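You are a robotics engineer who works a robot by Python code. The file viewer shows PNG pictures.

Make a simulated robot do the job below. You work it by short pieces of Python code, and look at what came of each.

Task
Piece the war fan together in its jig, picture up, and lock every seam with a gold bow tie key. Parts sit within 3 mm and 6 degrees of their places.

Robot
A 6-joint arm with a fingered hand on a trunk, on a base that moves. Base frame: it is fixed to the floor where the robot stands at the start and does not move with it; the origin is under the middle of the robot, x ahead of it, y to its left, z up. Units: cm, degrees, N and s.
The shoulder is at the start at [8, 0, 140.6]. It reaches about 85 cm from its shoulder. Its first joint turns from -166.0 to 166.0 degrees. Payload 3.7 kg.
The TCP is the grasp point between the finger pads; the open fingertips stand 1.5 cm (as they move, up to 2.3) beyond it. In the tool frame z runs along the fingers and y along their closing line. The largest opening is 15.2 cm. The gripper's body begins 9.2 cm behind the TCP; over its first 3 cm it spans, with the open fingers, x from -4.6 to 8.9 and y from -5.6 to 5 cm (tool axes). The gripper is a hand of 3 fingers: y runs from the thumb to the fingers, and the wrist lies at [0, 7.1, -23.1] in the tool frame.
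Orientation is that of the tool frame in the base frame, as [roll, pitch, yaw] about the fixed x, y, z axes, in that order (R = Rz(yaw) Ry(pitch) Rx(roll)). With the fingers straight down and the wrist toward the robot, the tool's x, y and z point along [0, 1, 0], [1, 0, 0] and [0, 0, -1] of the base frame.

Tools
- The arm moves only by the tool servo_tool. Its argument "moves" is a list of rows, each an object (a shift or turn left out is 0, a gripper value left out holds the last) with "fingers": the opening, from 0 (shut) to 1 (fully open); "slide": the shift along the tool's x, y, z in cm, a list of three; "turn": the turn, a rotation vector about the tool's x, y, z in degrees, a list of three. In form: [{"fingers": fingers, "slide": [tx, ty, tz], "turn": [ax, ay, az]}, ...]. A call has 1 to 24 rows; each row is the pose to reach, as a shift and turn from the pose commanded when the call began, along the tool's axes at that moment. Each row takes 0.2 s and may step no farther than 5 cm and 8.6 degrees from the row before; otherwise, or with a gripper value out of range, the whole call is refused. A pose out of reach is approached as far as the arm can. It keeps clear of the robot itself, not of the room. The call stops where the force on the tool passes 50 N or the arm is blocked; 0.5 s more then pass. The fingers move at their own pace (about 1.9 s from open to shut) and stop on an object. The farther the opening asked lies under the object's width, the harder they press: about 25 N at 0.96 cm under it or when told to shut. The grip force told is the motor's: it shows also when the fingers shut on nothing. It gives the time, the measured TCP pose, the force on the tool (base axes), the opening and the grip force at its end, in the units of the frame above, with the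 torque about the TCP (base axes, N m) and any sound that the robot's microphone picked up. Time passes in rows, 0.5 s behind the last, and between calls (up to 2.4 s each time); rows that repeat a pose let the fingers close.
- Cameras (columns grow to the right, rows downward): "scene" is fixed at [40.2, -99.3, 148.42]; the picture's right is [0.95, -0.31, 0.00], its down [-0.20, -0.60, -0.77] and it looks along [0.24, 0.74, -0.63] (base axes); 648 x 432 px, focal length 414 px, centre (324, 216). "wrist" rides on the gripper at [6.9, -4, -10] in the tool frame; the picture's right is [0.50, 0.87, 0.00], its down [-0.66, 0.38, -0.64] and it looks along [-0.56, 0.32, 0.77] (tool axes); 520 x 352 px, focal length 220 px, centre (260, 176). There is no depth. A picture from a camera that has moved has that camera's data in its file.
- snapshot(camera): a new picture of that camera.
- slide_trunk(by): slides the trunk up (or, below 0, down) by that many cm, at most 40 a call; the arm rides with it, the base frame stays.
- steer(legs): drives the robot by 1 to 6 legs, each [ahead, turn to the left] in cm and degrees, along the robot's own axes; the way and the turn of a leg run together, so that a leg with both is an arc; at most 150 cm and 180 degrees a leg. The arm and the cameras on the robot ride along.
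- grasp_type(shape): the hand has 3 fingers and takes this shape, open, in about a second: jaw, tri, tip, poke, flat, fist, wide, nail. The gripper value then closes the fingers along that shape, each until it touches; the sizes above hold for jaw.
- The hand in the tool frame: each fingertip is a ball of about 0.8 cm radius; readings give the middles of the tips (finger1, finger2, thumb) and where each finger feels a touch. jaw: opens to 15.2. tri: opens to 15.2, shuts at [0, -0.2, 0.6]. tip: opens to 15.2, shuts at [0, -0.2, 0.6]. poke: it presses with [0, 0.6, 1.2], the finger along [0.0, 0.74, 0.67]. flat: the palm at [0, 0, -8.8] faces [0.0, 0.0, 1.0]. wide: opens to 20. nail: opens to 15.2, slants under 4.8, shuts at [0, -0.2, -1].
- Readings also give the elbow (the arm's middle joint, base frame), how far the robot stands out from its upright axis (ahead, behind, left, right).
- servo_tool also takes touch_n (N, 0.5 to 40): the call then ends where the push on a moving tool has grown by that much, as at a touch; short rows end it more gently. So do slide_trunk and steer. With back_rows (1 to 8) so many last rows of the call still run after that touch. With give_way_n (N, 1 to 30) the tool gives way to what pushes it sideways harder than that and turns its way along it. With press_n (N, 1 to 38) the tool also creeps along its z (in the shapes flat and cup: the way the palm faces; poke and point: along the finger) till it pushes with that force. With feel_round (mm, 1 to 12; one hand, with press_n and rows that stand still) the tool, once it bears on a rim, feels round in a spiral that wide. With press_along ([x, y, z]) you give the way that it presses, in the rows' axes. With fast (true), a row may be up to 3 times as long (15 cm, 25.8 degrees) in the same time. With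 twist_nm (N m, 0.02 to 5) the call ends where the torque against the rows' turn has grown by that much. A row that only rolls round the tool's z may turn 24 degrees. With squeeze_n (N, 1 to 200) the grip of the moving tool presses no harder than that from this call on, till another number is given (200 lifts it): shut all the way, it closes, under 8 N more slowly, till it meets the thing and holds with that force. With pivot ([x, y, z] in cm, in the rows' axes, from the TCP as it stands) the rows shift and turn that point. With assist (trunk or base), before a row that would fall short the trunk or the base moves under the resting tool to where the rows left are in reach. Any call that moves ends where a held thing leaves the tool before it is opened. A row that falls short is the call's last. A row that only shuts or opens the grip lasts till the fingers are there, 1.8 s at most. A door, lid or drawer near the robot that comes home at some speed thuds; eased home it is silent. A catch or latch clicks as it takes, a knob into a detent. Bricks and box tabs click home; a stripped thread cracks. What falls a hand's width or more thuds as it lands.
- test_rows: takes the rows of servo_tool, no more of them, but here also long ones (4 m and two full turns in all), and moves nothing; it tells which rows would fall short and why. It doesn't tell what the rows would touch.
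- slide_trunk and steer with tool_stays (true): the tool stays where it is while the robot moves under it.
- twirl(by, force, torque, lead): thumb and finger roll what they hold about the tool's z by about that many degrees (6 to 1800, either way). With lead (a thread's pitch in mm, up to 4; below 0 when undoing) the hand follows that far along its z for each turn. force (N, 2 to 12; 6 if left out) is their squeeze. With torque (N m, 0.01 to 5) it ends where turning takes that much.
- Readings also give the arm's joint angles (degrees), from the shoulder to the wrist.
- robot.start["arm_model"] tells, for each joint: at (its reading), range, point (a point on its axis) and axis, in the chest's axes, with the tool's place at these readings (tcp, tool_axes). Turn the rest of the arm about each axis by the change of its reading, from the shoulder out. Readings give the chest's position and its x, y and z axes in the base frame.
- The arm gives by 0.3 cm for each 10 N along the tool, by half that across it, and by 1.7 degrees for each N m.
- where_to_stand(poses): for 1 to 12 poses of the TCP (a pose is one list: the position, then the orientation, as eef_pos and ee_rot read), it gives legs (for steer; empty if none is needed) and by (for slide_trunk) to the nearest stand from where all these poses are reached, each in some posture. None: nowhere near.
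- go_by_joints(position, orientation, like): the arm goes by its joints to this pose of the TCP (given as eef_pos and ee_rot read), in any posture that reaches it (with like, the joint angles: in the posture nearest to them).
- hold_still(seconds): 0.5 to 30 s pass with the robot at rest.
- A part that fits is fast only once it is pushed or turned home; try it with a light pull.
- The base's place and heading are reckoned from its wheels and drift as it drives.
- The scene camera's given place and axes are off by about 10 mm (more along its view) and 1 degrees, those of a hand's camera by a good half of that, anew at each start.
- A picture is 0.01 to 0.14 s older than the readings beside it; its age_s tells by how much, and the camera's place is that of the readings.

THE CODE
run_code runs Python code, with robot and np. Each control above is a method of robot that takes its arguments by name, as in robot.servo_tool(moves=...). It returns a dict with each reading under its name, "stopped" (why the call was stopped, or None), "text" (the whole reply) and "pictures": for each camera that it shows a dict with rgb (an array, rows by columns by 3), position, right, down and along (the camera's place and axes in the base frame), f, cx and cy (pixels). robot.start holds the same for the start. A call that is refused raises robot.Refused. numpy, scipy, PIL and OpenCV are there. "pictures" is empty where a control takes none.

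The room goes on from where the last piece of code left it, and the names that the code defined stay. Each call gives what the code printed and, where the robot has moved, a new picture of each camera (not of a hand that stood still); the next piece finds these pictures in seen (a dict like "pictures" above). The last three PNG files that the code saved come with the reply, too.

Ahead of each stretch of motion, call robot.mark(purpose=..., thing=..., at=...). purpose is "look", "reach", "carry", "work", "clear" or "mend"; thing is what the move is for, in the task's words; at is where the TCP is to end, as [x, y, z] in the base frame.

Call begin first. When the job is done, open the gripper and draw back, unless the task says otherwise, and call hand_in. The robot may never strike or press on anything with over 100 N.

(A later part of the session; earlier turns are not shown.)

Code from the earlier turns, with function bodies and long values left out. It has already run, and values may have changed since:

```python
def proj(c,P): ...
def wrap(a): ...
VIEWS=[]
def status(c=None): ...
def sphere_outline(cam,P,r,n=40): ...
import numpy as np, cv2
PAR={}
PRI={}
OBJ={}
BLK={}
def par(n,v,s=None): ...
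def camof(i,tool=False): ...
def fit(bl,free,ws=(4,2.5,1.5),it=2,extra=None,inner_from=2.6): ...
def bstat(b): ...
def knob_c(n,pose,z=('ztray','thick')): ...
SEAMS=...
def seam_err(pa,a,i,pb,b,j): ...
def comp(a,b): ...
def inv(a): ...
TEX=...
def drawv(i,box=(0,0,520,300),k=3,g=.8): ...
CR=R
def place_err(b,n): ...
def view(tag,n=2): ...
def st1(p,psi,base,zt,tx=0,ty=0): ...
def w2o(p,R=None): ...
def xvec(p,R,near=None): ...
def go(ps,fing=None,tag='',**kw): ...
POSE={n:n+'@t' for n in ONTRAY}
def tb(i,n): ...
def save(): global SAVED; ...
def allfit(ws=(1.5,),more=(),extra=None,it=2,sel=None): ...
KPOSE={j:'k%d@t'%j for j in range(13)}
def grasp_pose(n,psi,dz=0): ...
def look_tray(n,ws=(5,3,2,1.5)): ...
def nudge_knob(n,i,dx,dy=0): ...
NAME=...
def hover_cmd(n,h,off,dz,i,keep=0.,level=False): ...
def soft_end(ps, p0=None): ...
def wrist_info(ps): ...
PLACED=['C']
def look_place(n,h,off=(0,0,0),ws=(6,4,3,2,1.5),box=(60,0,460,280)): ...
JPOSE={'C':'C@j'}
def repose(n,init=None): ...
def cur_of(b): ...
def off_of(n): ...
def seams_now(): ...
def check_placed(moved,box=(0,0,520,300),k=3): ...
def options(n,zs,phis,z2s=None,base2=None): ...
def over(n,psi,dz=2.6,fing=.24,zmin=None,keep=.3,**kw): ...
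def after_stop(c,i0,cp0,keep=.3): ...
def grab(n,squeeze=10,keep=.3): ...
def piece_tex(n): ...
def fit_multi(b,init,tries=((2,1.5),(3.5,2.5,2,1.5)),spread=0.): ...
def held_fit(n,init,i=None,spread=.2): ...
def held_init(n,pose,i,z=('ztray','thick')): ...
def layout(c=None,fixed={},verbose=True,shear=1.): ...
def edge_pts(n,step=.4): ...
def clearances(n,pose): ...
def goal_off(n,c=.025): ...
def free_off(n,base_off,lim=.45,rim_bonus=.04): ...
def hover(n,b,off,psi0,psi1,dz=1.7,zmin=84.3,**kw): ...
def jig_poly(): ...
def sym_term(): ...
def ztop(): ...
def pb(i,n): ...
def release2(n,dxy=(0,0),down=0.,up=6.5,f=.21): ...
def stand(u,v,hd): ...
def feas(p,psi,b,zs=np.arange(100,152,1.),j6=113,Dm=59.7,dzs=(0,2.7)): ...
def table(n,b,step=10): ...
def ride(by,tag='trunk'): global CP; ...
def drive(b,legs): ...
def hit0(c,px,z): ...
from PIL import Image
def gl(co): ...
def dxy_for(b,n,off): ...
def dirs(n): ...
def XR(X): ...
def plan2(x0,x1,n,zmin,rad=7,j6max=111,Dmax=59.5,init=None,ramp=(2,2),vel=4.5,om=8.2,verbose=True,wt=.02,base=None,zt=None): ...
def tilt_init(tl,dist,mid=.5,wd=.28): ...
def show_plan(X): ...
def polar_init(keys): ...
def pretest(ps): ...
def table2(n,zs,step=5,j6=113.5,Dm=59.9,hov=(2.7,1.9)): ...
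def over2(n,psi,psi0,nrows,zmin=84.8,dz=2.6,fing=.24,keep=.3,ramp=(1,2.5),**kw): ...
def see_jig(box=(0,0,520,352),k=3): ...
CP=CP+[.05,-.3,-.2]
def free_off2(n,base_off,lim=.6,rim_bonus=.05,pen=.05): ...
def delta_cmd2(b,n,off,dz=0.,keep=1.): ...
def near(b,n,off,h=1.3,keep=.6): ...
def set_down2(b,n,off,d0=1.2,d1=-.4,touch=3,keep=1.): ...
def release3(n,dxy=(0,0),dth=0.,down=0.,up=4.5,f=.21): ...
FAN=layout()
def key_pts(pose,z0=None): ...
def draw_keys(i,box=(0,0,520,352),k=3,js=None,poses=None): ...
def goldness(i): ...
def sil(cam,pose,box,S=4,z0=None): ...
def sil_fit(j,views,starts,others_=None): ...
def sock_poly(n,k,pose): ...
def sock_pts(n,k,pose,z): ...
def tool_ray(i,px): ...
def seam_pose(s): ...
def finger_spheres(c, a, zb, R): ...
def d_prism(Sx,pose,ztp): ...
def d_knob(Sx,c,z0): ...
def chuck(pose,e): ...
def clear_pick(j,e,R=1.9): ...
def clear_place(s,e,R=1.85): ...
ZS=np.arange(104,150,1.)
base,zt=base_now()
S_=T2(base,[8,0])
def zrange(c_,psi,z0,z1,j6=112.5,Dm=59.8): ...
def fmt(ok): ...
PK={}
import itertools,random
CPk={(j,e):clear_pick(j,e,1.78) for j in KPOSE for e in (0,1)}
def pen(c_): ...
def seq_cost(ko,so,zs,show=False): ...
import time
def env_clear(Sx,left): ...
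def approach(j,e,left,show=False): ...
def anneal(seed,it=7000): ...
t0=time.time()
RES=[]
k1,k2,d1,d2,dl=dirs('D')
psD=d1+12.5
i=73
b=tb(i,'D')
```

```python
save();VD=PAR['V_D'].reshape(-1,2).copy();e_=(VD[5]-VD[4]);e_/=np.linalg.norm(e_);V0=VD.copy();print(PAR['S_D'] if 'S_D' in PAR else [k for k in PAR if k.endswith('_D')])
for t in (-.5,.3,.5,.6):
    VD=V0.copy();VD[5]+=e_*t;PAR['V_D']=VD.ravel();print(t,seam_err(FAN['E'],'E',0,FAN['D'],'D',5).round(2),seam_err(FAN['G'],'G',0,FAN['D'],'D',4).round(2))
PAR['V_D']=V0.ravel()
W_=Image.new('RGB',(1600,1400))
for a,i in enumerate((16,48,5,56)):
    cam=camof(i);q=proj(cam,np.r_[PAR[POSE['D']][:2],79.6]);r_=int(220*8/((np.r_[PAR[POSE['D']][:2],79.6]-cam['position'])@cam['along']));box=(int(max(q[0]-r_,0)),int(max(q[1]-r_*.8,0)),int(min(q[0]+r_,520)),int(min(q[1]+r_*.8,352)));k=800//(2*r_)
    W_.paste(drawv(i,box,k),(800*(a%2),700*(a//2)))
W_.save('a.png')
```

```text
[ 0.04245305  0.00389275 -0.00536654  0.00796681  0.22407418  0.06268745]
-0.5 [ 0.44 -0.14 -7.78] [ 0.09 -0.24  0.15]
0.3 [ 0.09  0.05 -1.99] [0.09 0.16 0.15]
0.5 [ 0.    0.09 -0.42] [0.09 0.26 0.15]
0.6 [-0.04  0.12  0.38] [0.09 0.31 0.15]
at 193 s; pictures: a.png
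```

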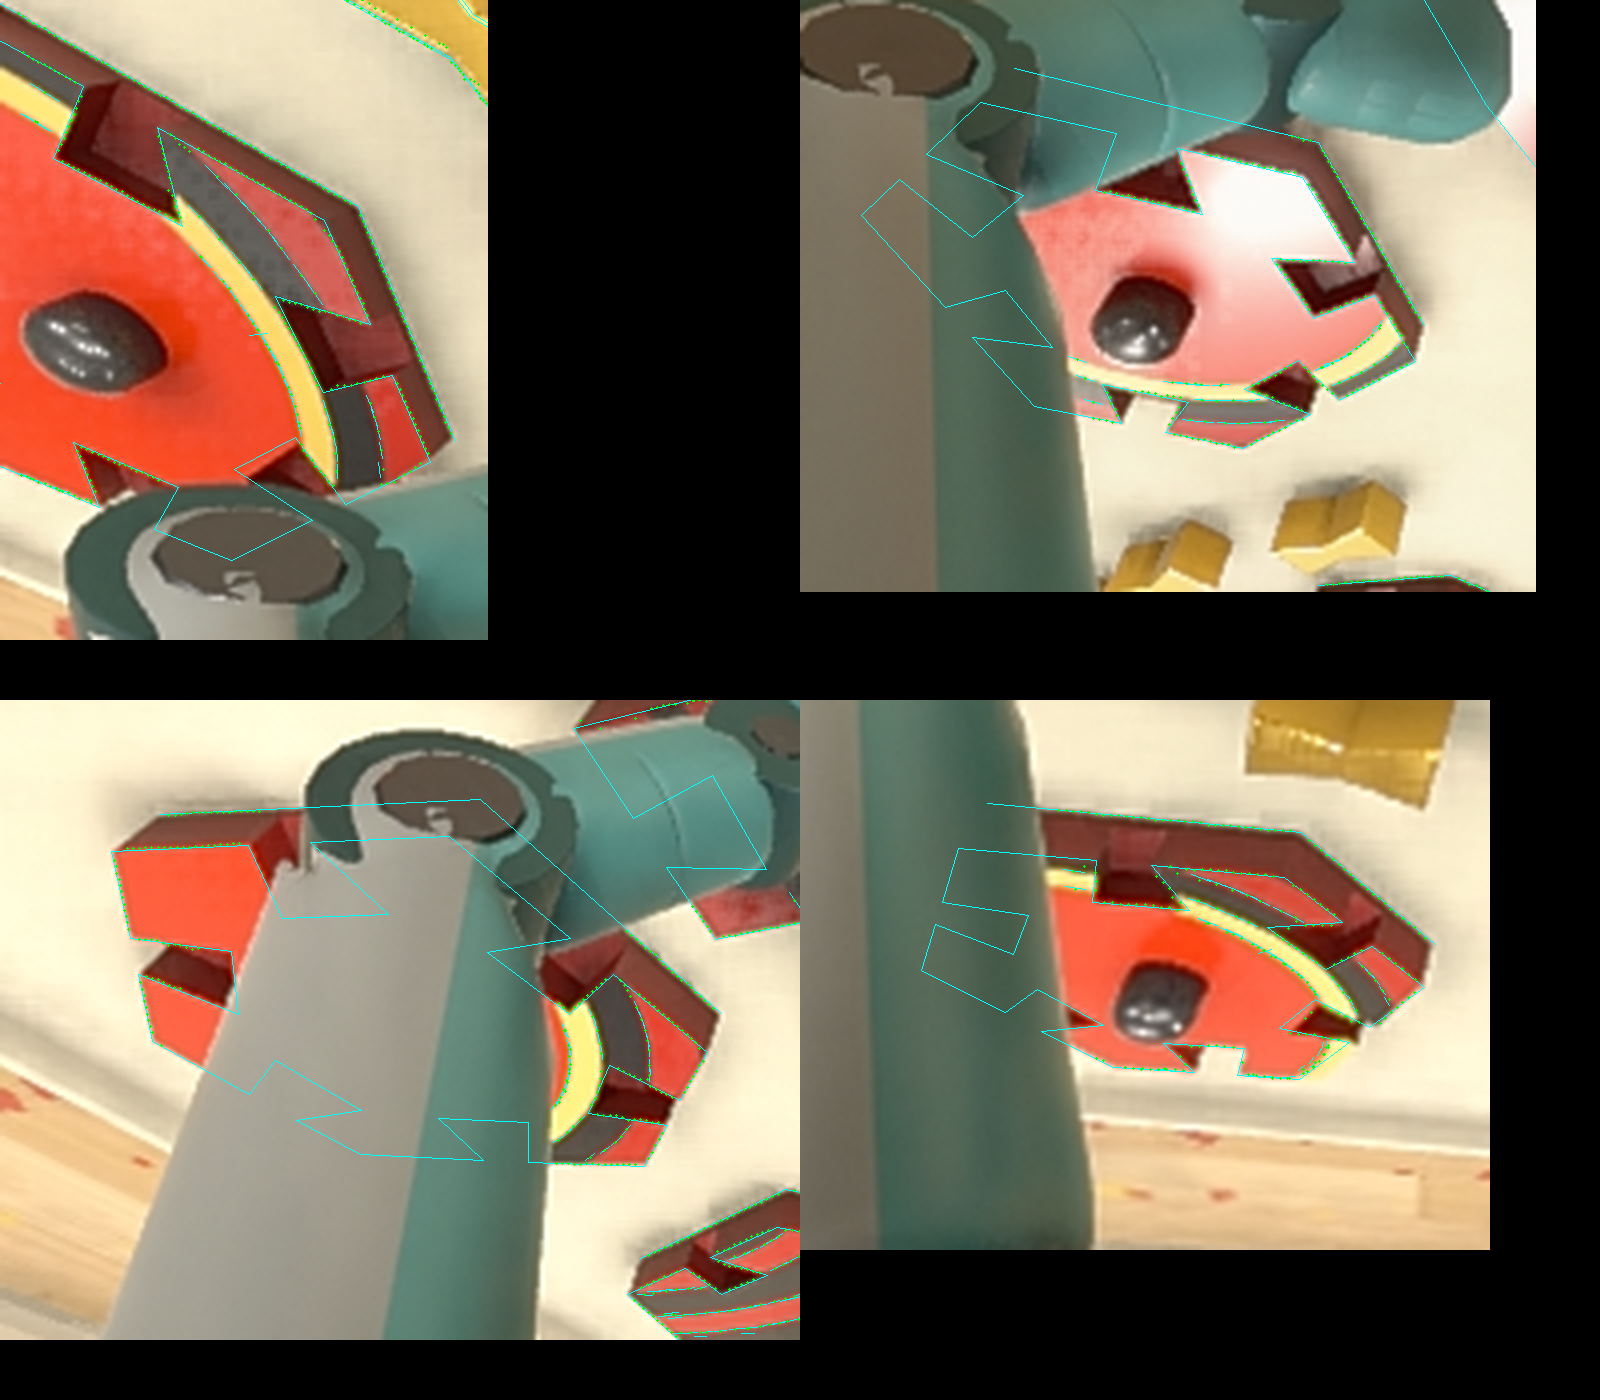

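```python
VD=V0.copy();VD[5]+=e_*.5;PAR['V_D']=VD.ravel();PAR['S_D'][4:]=[-.02,-.02]
PRI['V_D']=(VD.ravel().copy(),PRI['V_D'][1]);PRI['S_D']=(np.zeros(6),np.full(6,.02))
TEX.pop('D',None);piece_tex('D');allfit();piece_tex('D');allfit();FAN=layout(verbose=2);print((PAR['V_D']-VD.ravel()).round(2),PAR['S_D'].round(2))
oD=goal_off('D');eD=free_off2('D',oD,.3,pen=.0)
drawv(73,(150,20,370,220),6).save('a.png');drawv(56,(105,220,205,290),10).save('b.png')
```

```text
tex 96
tex 95
gap,clear [0.08  0.086]
HC[ 0.06 -0.   -0.05] HE[ 0.08 -0.01 -0.03] EG[ 0.08 -0.01 -0.19] GF[0.08 0.01 0.03] FA[ 0.08 -0.    0.  ] AB[0.08 0.   0.14] BH[0.08 0.   0.01] HD[ 0.09  0.   -0.18] BD[ 0.09 -0.   -0.  ] AD[ 0.08 -0.   -0.25] FD[ 0.08 -0.01 -0.2 ] GD[0.09 0.   0.07] ED[0.07 0.01 0.2 ]
[0. 0. 0. 0. 0. 0. 0. 0. 0. 0. 0. 0.] [-0.    0.    0.    0.   -0.01 -0.01]
gap,clear [0.107 0.1  ]
HC[ 0.03 -0.06 -0.24] HE[0.13 0.07 0.16] EG[ 0.06 -0.03 -0.43] GF[ 0.02 -0.04 -0.04] FA[ 0.07 -0.04  1.28] AB[ 0.17  0.01 -1.04] BH[ 0.16 -0.02  0.02] HD[0.15 0.01 0.03] BD[ 0.15 -0.03  0.22] AD[ 0.11  0.02 -1.2 ] FD[ 0.08 -0.1   0.13] GD[ 0.11 -0.    0.34] ED[0.06 0.05 0.22]
goal D [0.01 0.01 0.21] {'rim': 4.74, 'H': 0.15, 'E': 0.05, 'G': 0.09, 'F': 0.07, 'A': 0.06, 'B': 0.14}
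entry [-0.05 -0.02 -0.01] {'rim': 4.71, 'H': 0.08, 'E': 0.05, 'G': 0.15, 'F': 0.13, 'A': 0.05, 'B': 0.1}
at 193 s; pictures: a.png, b.png
```

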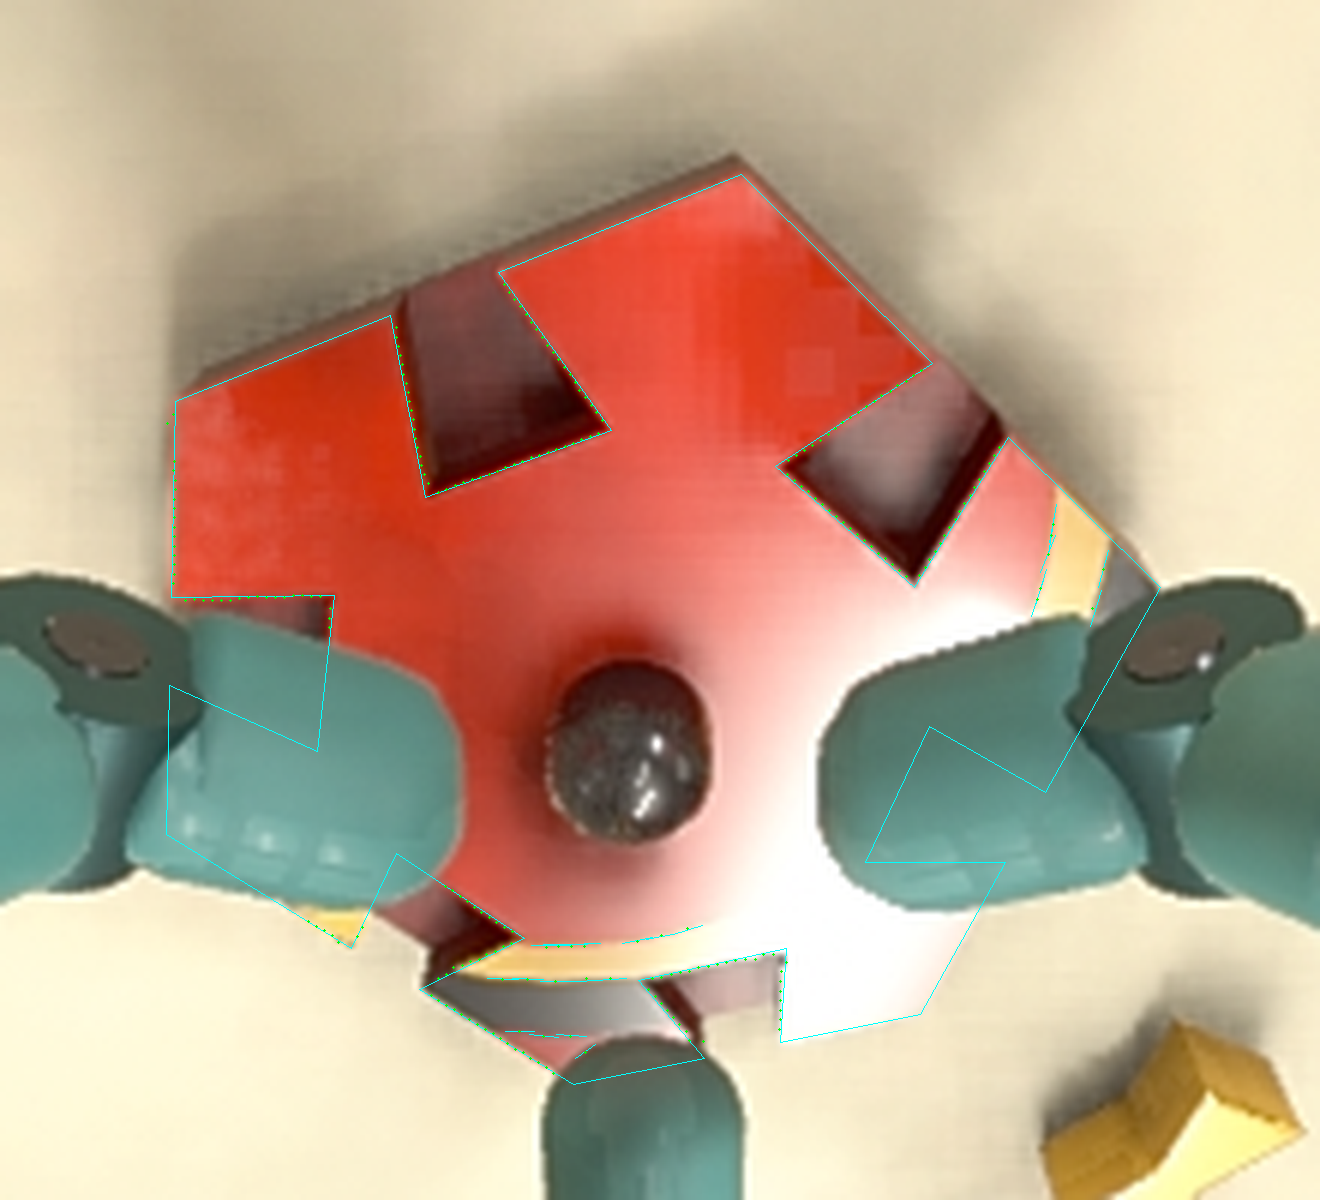

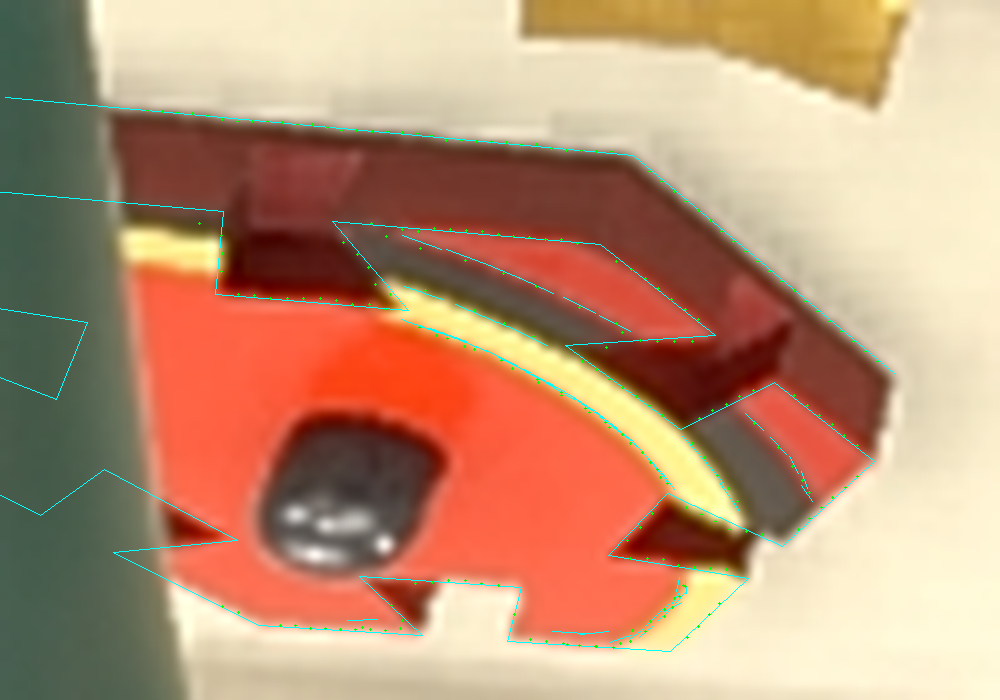

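```python
save();cam=camof(73);q=proj(cam,sphere_outline(cam,knob_c('D',POSE['D']),.87));dx=254.7-(q[:,0].min()+q[:,0].max())/2;dy=161-q[:,1].max();print(dx,dy)
nudge_knob('D',73,dx,dy)
bD=grab('D',keep=.6)
if bD is not None: drawv(len(VIEWS)-1,(110,20,410,260),4).save('a.png')
```

```text
-1.591820475410202 0.03414725686997144
STOPPED stopped in row 8: the force on the tool changed by as much as was asked; the commanded pose now lies on the row's line, as far along as the tool got
touch z over top -0.19 None [-0.1, -0.4, 1.3]
t 196.5 pos [78.93, -34.54, 79.43] rot [-180.0, -0.2, -123.1] F [0.3, -0.7, -0.1] T [-0.02, -0.04, 0.01] w 1.41 gf 9.2 stop None
  tips [[1.39, 0.82, -0.95], [-1.34, 0.78, -0.97], [-0.01, -1.54, -0.84]] q [46.1, 42.0, 0.0, 32.7, 15.3, -36.6, 156.4] chest [31.44, 6.2, 135.9]
  view 75 camTCP [ 79.02 -34.46  79.55] [ 179.88   -0.14 -123.14] cmd [ 79.06 -34.45  79.39] [ 180.      0.01 -123.08]
[[0.82, 0.5, -0.84], [-0.85, 0.36, -0.85], [0.11, -0.92, -0.88]] [0.02 0.01 0.94]
held [   0.46   -0.03 -145.81   -0.15   -0.2     0.1 ] 75/D:n361,0.17 score 212 knob [ 0.04 -0.03 -0.15]
view 75 [0. 0. 0. 0. 0. 0.]
at 196 s; pictures: scene, wrist, a.png
```

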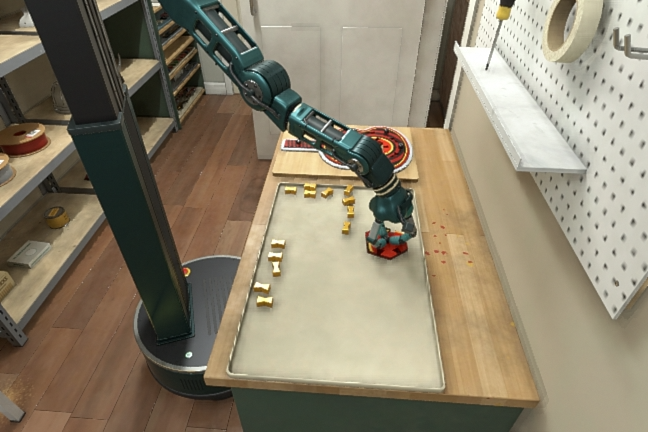

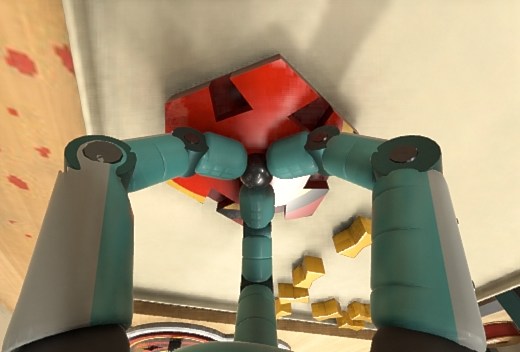

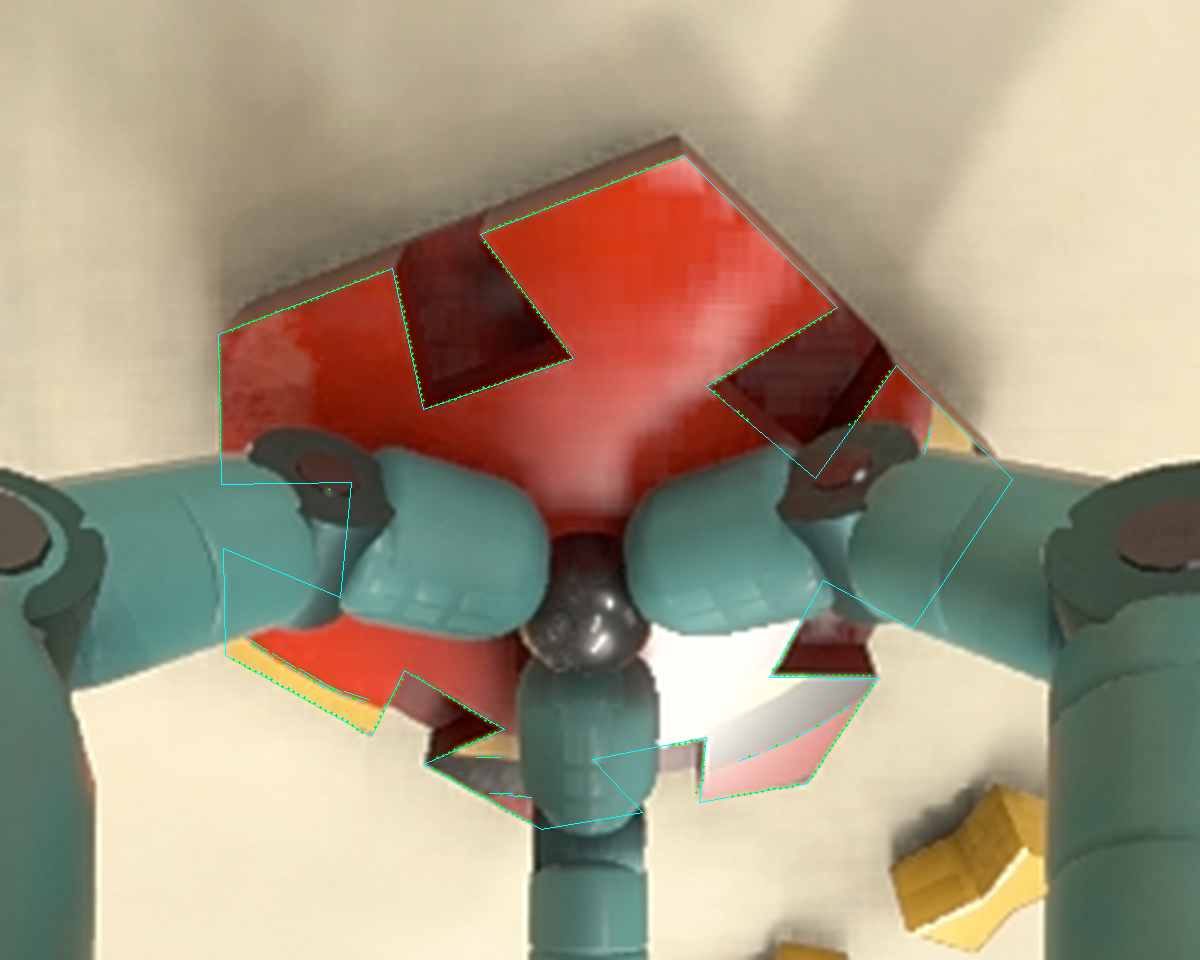

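```python
save();allfit();piece_tex('D');allfit();FAN=layout();oD=goal_off('D');eD=free_off2('D',oD,.3,pen=.0)
hD=PAR[bD['pose']].copy();hD[3]=-.24
(p1,R1),g=hover_cmd('D',hD,eD,1.75,bD['view'],keep=0.)
x0=xvec(CP+[0,0,1.8],CR,-33);x0[4:]=0;x1=xvec(p1,R1,17);x1[4:]=0
ps2,X2=plan2(x0,x1,13,84.6,Dmax=59.5,j6max=112,ramp=(2.5,1.6));ps2[-1]=(p1,R1);show_plan(X2[-4:])
ps=[(CP+[0,0,.5],CR),(CP+[0,0,1.8],CR)]+soft_end(ps2)
if pretest(ps):
    robot.mark(purpose='carry',thing=NAME['D'],at=list(w2o(g)))
    r=go(ps,tag='carryD');c=view('hoverD');status(c);print(r.get('touch'));bD=look_place('D',hD,box=(0,0,520,300))
    print(clearances('D',comp(inv(PAR['J@j']),cur_of(bD))))
```

```text
tex 95
gap,clear [0.08  0.086]
gap,clear [0.106 0.1  ]
HC[ 0.03 -0.06 -0.24] HE[0.13 0.07 0.16] EG[ 0.06 -0.03 -0.43] GF[ 0.02 -0.04 -0.04] FA[ 0.07 -0.04  1.28] AB[ 0.17  0.   -1.04] BH[ 0.16 -0.02  0.03] HD[0.15 0.01 0.03] BD[ 0.15 -0.03  0.24] AD[ 0.11  0.02 -1.18] FD[ 0.08 -0.1   0.17] GD[ 0.1  -0.    0.31] ED[0.06 0.05 0.11]
goal D [0.01 0.   0.2 ] {'rim': 4.74, 'H': 0.15, 'E': 0.06, 'G': 0.09, 'F': 0.07, 'A': 0.06, 'B': 0.14}
entry [-0.04 -0.01  0.1 ] {'rim': 4.71, 'H': 0.1, 'E': 0.06, 'G': 0.14, 'F': 0.12, 'A': 0.06, 'B': 0.1}
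plan2 n13 cost 8.7 step 3.6/4.0 Dmax 59.0 j6 65 j7 -161..-158 el 106 tilt 0 z 81.2-85.5
[[  82.9   32.4   85.1    5.8    0.    76.7   29.   108.2   51.5   63.9 -161.2  106.1]
 [  82.6   35.7   84.6    9.8    0.    76.6   32.   107.7   52.2   62.2 -160.5  106.4]
 [  82.3   38.9   83.7   13.7    0.    76.5   34.7  106.8   53.3   59.5 -159.4  106.9]
 [  82.    41.7   82.3   17.2    0.    76.5   37.2  105.4   54.8   55.4 -157.5  107.5]]
every row is in reach
t 200.2 pos [91.76, 6.98, 82.18] rot [179.9, 0.0, -72.7] F [0.2, 0.2, -0.4] T [-0.01, 0.06, -0.01] w 1.44 gf 9.8 stop None
  tips [[1.21, 0.68, -1.03], [-1.3, 0.69, -1.09], [0.0, -1.43, -1.16]] q [0.0, 28.2, 0.0, 64.8, 14.3, -55.4, 157.3] chest [31.49, 6.19, 135.9]
  view 76 camTCP [91.68  7.14 82.17] [179.9   -0.04 -72.73] cmd [91.7   7.17 82.33] [-180.      0.    -72.81]
[[0.63, 0.51, -1.03], [-0.82, 0.44, -0.9], [-0.04, -0.93, -1.02]]
held [   0.47   -0.11 -147.43   -0.26    1.03   -0.01] 76/D:n289,0.14 score 149 knob [ 0.05 -0.12 -0.26]
view [ 0.05 -0.02  0.05 -0.06  0.01 -0.02] [0.003 0.003 0.002 0.018 0.016 0.017] ['76/J:n145,0.11', '76/C:n136,0.13', '76/H:n182,0.35', '76/E:n227,0.22', '76/G:n205,0.30', '76/F:n138,0.24', '76/A:n244,0.23', '76/B:n123,0.23']
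  err in jig frame [ 0.08 -0.01 -1.56] height 1.67 tilt [-0.9  -0.18]
{'rim': np.float64(4.7302950558354775), 'H': np.float64(0.15525875135119285), 'E': np.float64(0.007634311778282452), 'G': np.float64(-0.009592113261843163), 'F': np.float64(-0.07637021577831132), 'A': np.float64(-0.06785418115990509), 'B': np.float64(0.11543838355545356)}
at 200 s; pictures: scene, wrist, a.png
```

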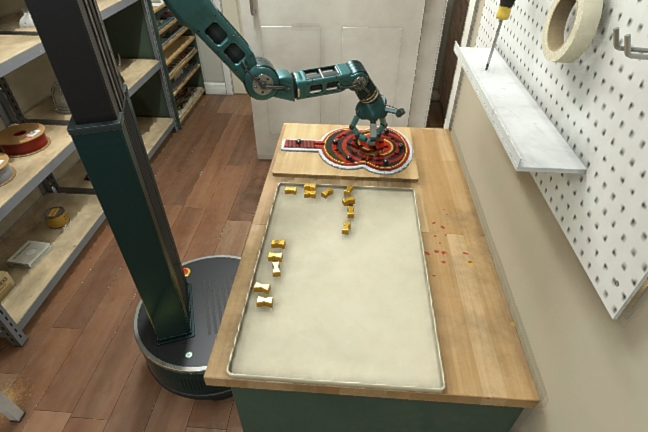

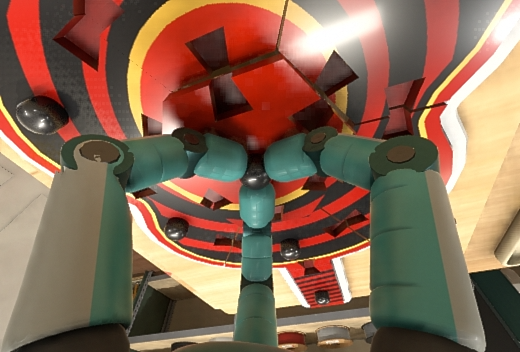

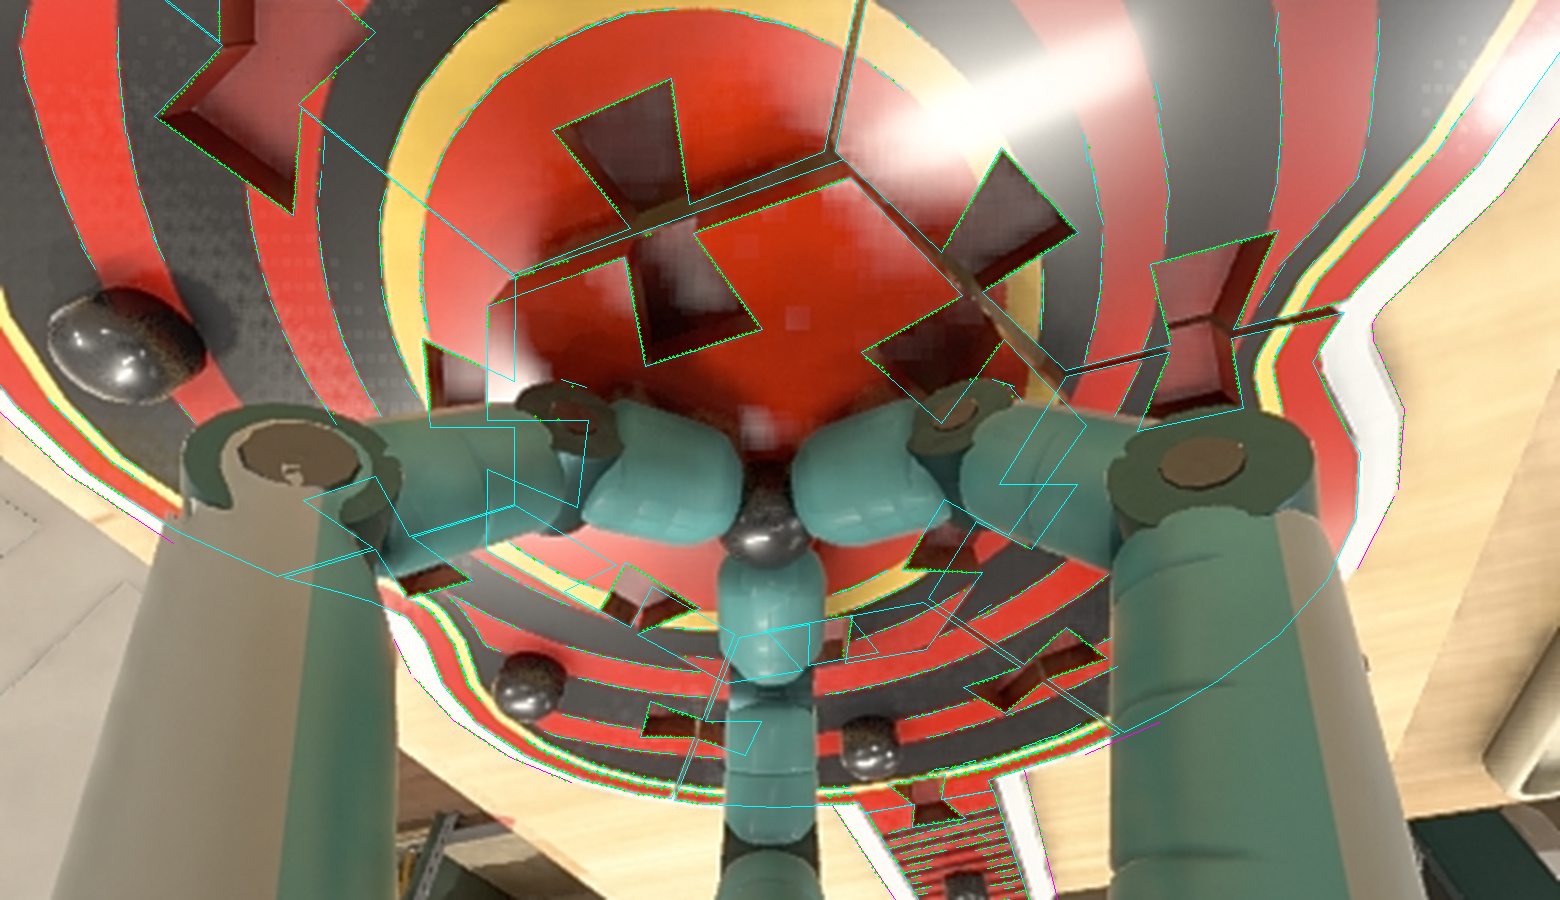

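```python
save();allfit();FAN=layout();oD=goal_off('D');eD=free_off2('D',oD,.3,pen=.0);place_err(bD,'D')
bD=near(bD,'D',eD,1.3,keep=.7)
```

```text
gap,clear [0.081 0.086]
gap,clear [0.108 0.1  ]
HC[ 0.03 -0.06 -0.24] HE[0.13 0.06 0.16] EG[ 0.06 -0.03 -0.42] GF[ 0.03 -0.04 -0.07] FA[ 0.07 -0.03  1.26] AB[ 0.17  0.01 -1.03] BH[ 0.16 -0.02  0.03] HD[0.15 0.01 0.04] BD[ 0.15 -0.03  0.26] AD[ 0.12  0.02 -1.15] FD[ 0.08 -0.1   0.19] GD[ 0.1  -0.    0.35] ED[0.06 0.05 0.11]
goal D [0.01 0.01 0.23] {'rim': 4.75, 'H': 0.14, 'E': 0.06, 'G': 0.09, 'F': 0.08, 'A': 0.06, 'B': 0.14}
entry [-0.04 -0.02  0.12] {'rim': 4.71, 'H': 0.1, 'E': 0.06, 'G': 0.14, 'F': 0.13, 'A': 0.06, 'B': 0.1}
  err in jig frame [ 0.08 -0.01 -1.55] height 1.67 tilt [-0.88 -0.19]
t 201.3 pos [91.54, 7.08, 81.93] rot [-180.0, 0.1, -71.1] F [-0.3, 0.3, -1.2] T [-0.05, -0.02, -0.01] w 1.44 gf 9.9 stop None
  tips [[1.21, 0.68, -1.03], [-1.3, 0.69, -1.09], [0.0, -1.43, -1.16]] q [0.3, 27.9, 0.0, 64.6, 15.9, -55.4, 155.0] chest [31.48, 6.2, 135.9]
  view 77 camTCP [91.49  7.08 81.9 ] [179.97   0.2  -71.03] cmd [91.58  7.18 81.92] [179.97  -0.03 -71.13]
held [   0.47   -0.11 -147.46   -0.26    0.97   -0.05] 77/D:n303,0.15 score 155 knob [ 0.04 -0.12 -0.26]
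view [ 0.05  0.14  0.04  0.02 -0.07 -0.16] [0.003 0.003 0.002 0.018 0.016 0.016] ['77/J:n136,0.12', '77/C:n131,0.13', '77/H:n186,0.30', '77/E:n213,0.24', '77/G:n228,0.24', '77/F:n121,0.19', '77/A:n241,0.19', '77/B:n123,0.25']
  err in jig frame [-0.14  0.02 -0.02] height 1.39 tilt [-0.89 -0.55]
{'rim': 4.73, 'H': -0.0, 'E': -0.02, 'G': 0.17, 'F': 0.22, 'A': 0.13, 'B': 0.08}
at 201 s; pictures: scene, wrist, a.png
```

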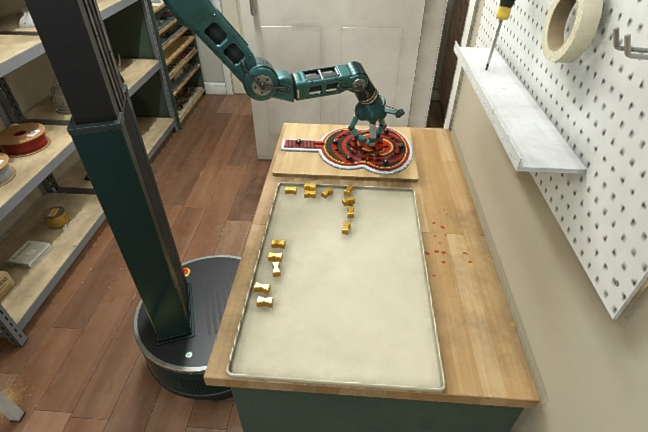

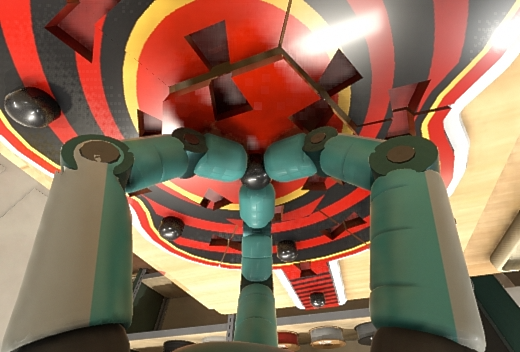

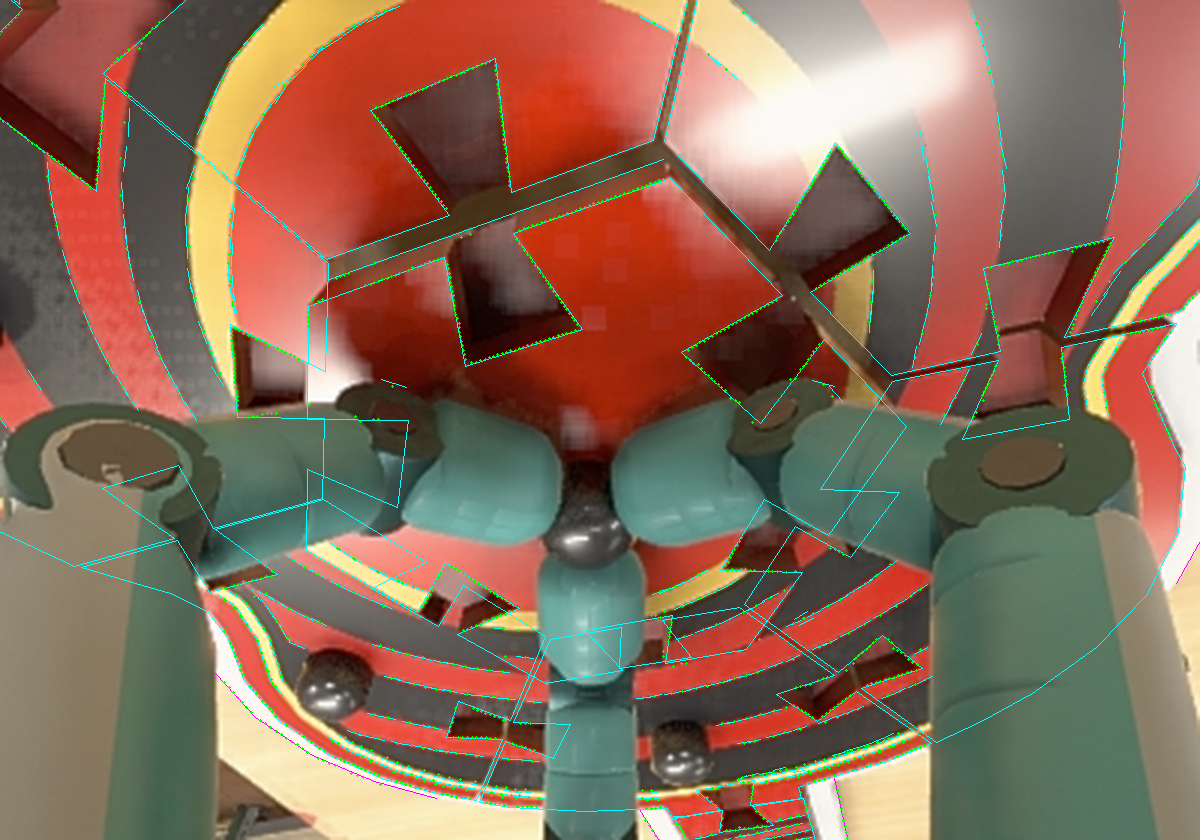

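```python
bD=set_down2(bD,'D',eD+[-.01,-.005,0],d0=1.25,touch=2.5)
```

```text
STOPPED stopped in row 11: the force on the tool changed by as much as was asked; the commanded pose now lies on the row's line, as far along as the tool got
t 203.9 pos [91.65, 7.14, 80.52] rot [-180.0, 0.1, -71.1] F [-0.2, -0.3, 0.3] T [-0.01, 0.0, 0.01] w 1.4 gf 10.7 stop stopped in row 11: the force on the tool changed by as much as was asked; the commanded pose now lies on the row's line, as far along as the tool got
  tips [[1.29, 0.7, -1.08], [-1.36, 0.76, -1.03], [0.0, -1.43, -1.16]] q [0.3, 28.6, 0.0, 60.4, 16.7, -52.0, 153.7] chest [31.48, 6.19, 135.89]
  view 78 camTCP [91.59  7.17 80.55] [-179.97    0.19  -71.15] cmd [91.64  7.11 80.56] [179.97  -0.03 -70.99]
[[0.72, 0.45, -0.84], [-0.79, 0.37, -0.94], [0.07, -1.07, -1.05]]
held [   0.48   -0.14 -147.92   -0.34    0.63    0.04] 78/D:n369,0.48 score 143 knob [ 0.06 -0.15 -0.34]
view [ 0.11  0.    0.   -0.04 -0.01 -0.02] [0.002 0.002 0.002 0.016 0.015 0.016] ['78/J:n112,0.21', '78/C:n119,0.20', '78/H:n208,0.31', '78/E:n247,0.39', '78/G:n207,0.34', '78/F:n151,0.21', '78/A:n259,0.18', '78/B:n137,0.21']
  err in jig frame [ 0.07  0.05 -0.46] height 0.07 tilt [-0.59 -0.31]
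{'rim': 4.79, 'H': 0.18, 'E': 0.02, 'G': 0.01, 'F': -0.01, 'A': 0.05, 'B': 0.2}
at 204 s; pictures: scene, wrist, a.png
```

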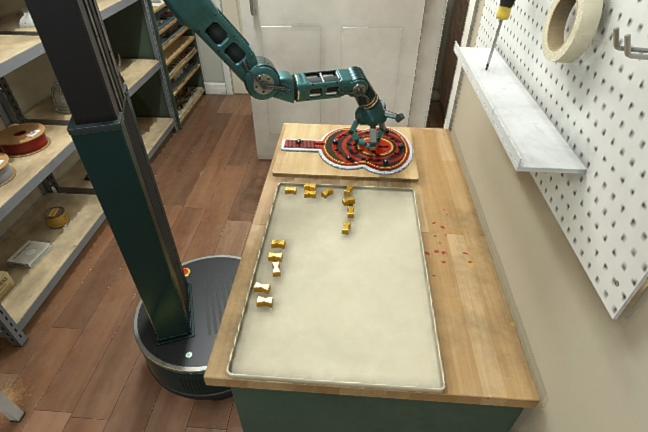

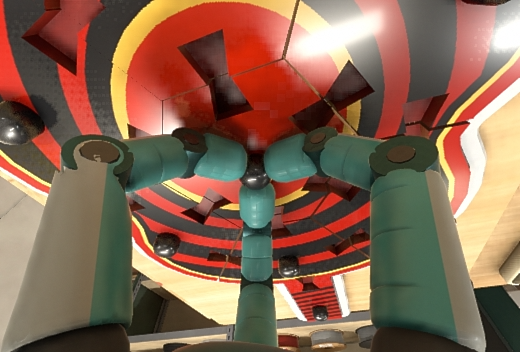

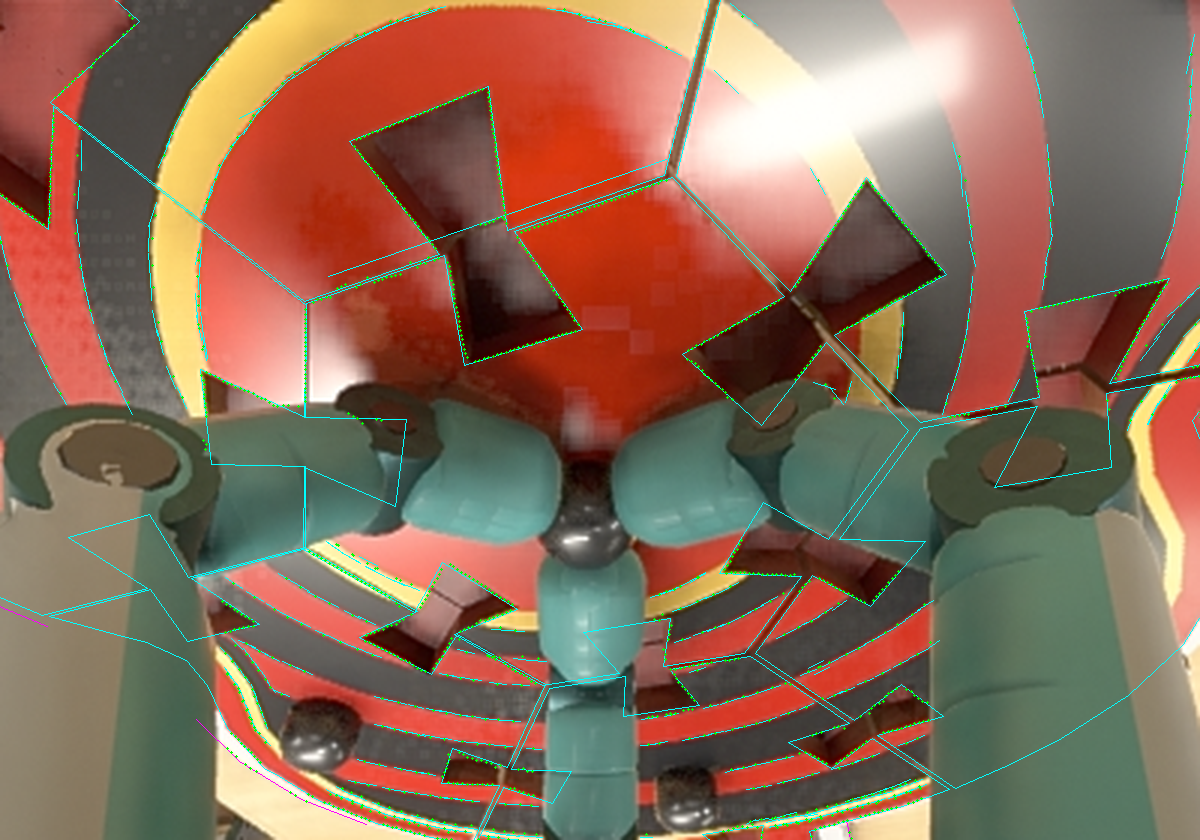

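```python
bD['nobottom']=True;fit_multi(bD,np.array([.47,-.11,-147.6,-.26,0,0]));print(PAR[bD['pose']].round(2),bstat(bD));e=place_err(bD,'D')
for a,i_,b_,j_ in SEAMS[7:]: print(a,b_,seam_err(PAR[JPOSE[a]],a,i_,cur_of(bD),'D',j_).round(2))
```

```text
[   0.48   -0.13 -147.92   -0.32    0.56   -0.04] 78/D:n366,0.49
  err in jig frame [ 0.06  0.05 -0.46] height 0.06 tilt [-0.5  -0.36]
H D [ 0.2  -0.1  -0.64]
B D [ 0.22 -0.06 -0.42]
A D [ 0.13  0.03 -1.83]
F D [ 0.03 -0.11 -0.5 ]
G D [ 0.03 -0.08 -0.34]
E D [ 0.05 -0.08 -0.57]
at 204 s; pictures: none, as the robot has not moved
```

```python
r=release3('D',(-.02,-.02),.3,down=.14,up=7.5);c=view('clearD');status(c)
bD['off']=True
repose('D',cur_of(bD));PLACED.append('D');check_placed('D',box=(0,0,520,300));save()
```

```text
t 206.7 pos [91.67, 6.86, 87.97] rot [-179.9, 0.0, -70.6] F [-0.2, 0.4, -0.1] T [0.02, 0.04, 0.02] w 3.55 gf 0.1 stop None
  tips [[2.25, 1.28, -0.96], [-2.27, 1.34, -1.01], [-0.05, -2.72, -0.98]] q [0.6, 28.5, 0.0, 76.6, 14.7, -67.6, 157.8] chest [31.47, 6.2, 135.89]
  view 79 camTCP [91.67  6.86 87.97] [-179.89    0.08  -70.66] cmd [91.62  7.09 87.92] [179.97  -0.03 -70.69]
view [ 0.05  0.11 -0.03  0.   -0.12 -0.01] ['79/J:n222,0.24', '79/C:n172,0.18', '79/H:n203,0.34', '79/E:n168,0.41', '79/G:n337,0.24', '79/F:n91,0.18', '79/A:n227,0.21', '79/B:n189,0.28', '79/D:n238,0.18'] [array([0.01, 0.01, 0.11])]
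seams (gap,shear,angle): HC[ 0.03 -0.06 -0.24] HE[0.13 0.06 0.16] EG[ 0.06 -0.03 -0.42] GF[ 0.03 -0.04 -0.07] FA[ 0.07 -0.03  1.26] AB[ 0.17  0.01 -1.03] BH[ 0.16 -0.02  0.03] HD[ 0.17 -0.04 -0.39] BD[ 0.17 -0.05 -0.17] AD[ 0.12  0.01 -1.59] FD[ 0.06 -0.12 -0.25] GD[ 0.08 -0.05 -0.09] ED[ 0.06 -0.01 -0.32]
off place: C[-0.02 -0.05 -0.19] H[-0.05 -0.01 -0.  ] E[ 0.02 -0.    0.18] G[-0.    0.03 -0.04] F[ 0.01  0.1  -0.12] A[0.12 0.03 1.15] B[ 0.01 -0.07 -0.01] D[ 0.03  0.01 -0.21]
at 207 s; pictures: scene, wrist, a.png
```

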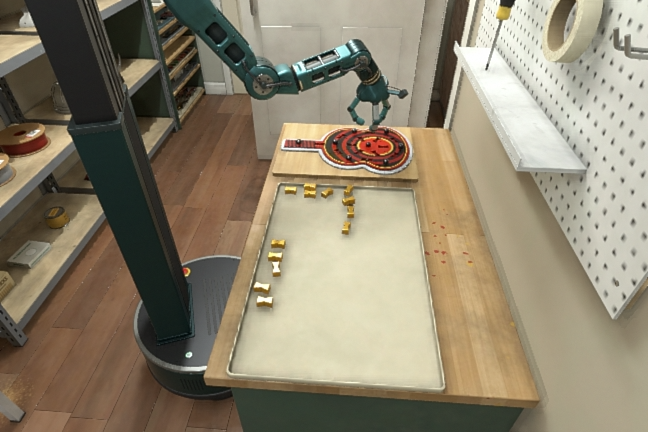

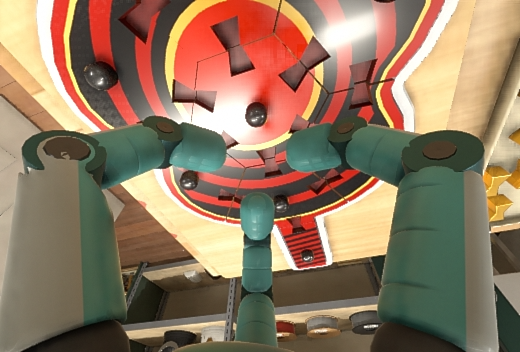

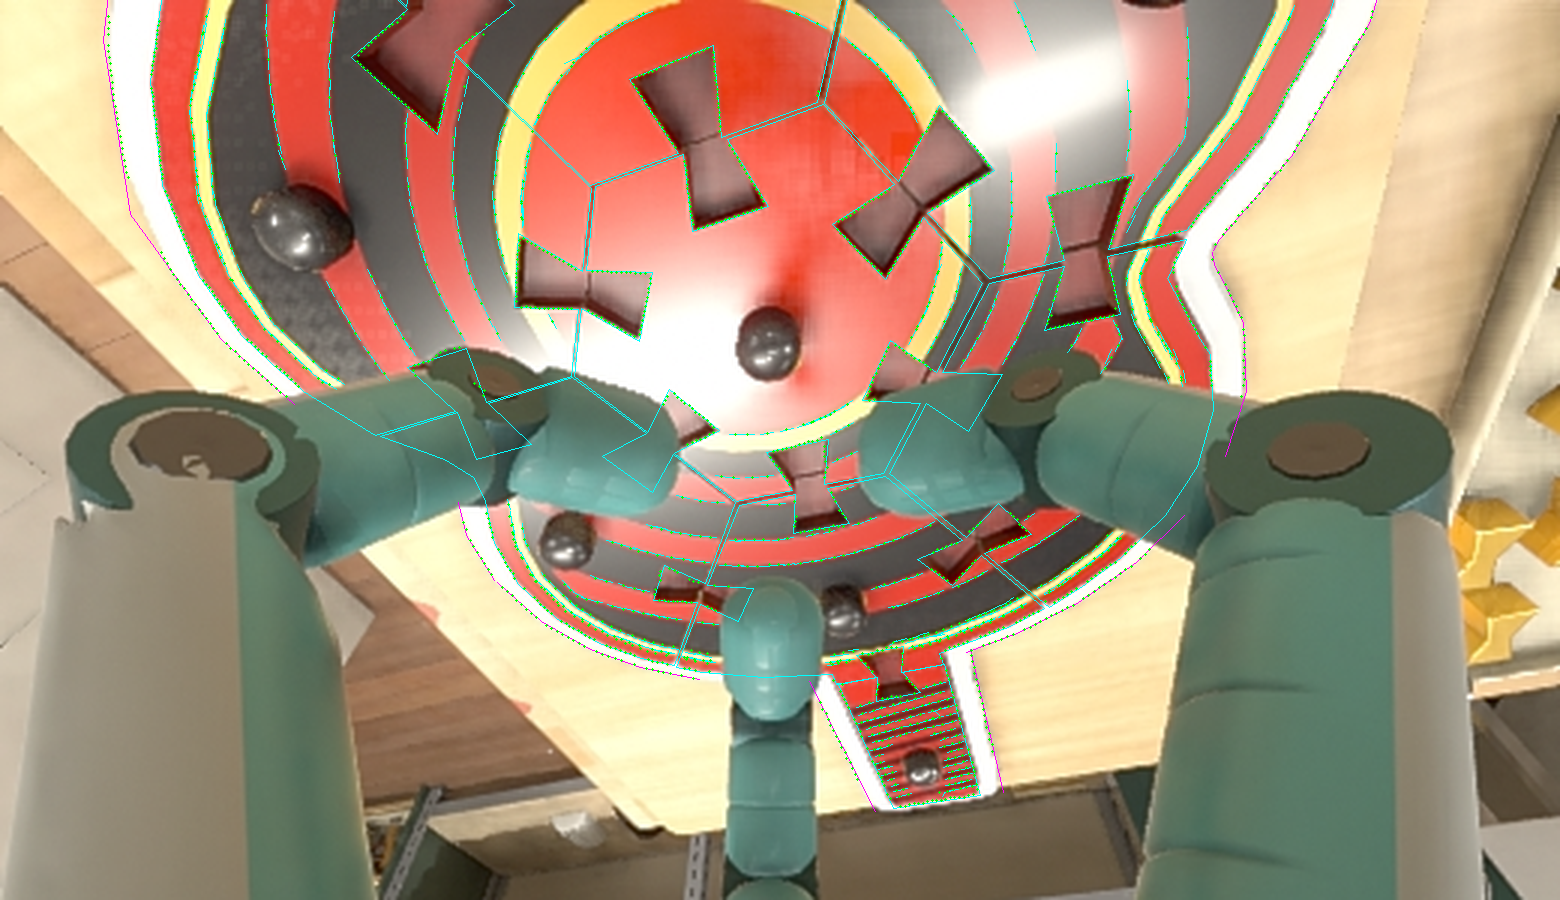

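```python
def probe(n,views,dof=6):
    p0=PAR[JPOSE[n]].copy();par('tmp6',np.r_[p0,0,0,0][:dof] if dof==6 else p0,[.3,.3,3,.3,3,3][:dof]);bs=[];held={}
    for i in views:
        old=BLK.pop((i,JPOSE[n]),None);held[i]=old;b=dict(view=i,obj=n,pose='tmp6',z=['zjig','thick','zin'],mixed=True);BLK[(i,'tmp6')]=b;bs.append(b)
    sd=fit(bs,['tmp6'],ws=(2,1.5));d=PAR['tmp6'].copy();d[:3]-=p0
    for i in views:
        BLK.pop((i,'tmp6'))
        if held[i] is not None: BLK[(i,JPOSE[n])]=held[i]
    print(n,d.round(2),'+-',sd['tmp6'].round(2),[bstat(b) for b in bs]);PAR.pop('tmp6');PRI.pop('tmp6');return d
for n in PLACED: probe(n,[79] if n=='D' else [78,79])
for n in 'EG': probe(n,[76,77],3);probe(n,[78,79],3)
```

```text
C [ 0.03 -0.04  0.17  0.01 -0.1   0.12] +- [0.04 0.03 0.25 0.02 0.24 0.14] ['78/C:n121,0.12', '79/C:n171,0.13']
H [-0.01 -0.01  0.03 -0.01 -0.04  0.06] +- [0.02 0.02 0.19 0.02 0.12 0.12] ['78/H:n207,0.34', '79/H:n204,0.35']
E [ 0.    0.06 -0.12 -0.02 -0.05  0.02] +- [0.01 0.02 0.18 0.02 0.14 0.14] ['78/E:n249,0.22', '79/E:n168,0.24']
G [ 0.    0.01 -0.07 -0.01 -0.07 -0.09] +- [0.01 0.01 0.09 0.01 0.08 0.11] ['78/G:n205,0.19', '79/G:n336,0.20']
F [ 0.01  0.01  0.16  0.02 -0.25 -0.13] +- [0.01 0.01 0.09 0.08 0.99 0.57] ['78/F:n152,0.17', '79/F:n91,0.15']
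A [-0.   -0.   -0.02 -0.    0.08  0.05] +- [0.01 0.   0.08 0.02 0.18 0.18] ['78/A:n259,0.17', '79/A:n227,0.22']
B [ 0.01 -0.   -0.07  0.01 -0.02  0.08] +- [0.02 0.01 0.15 0.02 0.16 0.14] ['78/B:n139,0.20', '79/B:n189,0.27']
D [ 0.    0.    0.02 -0.   -0.17  0.01] +- [0.01 0.01 0.13 0.03 0.34 0.39] ['79/D:n238,0.18']
E [ 0.    0.   -0.06] +- [0.01 0.01 0.12] ['76/E:n226,0.22', '77/E:n213,0.23']
E [ 0.    0.04 -0.11] +- [0.01 0.01 0.12] ['78/E:n251,0.21', '79/E:n168,0.22']
G [-0.    0.01 -0.02] +- [0.01 0.   0.08] ['76/G:n204,0.19', '77/G:n227,0.23']
G [-0.01  0.   -0.01] +- [0.01 0.   0.07] ['78/G:n204,0.24', '79/G:n336,0.21']
at 207 s; pictures: none, as the robot has not moved
```

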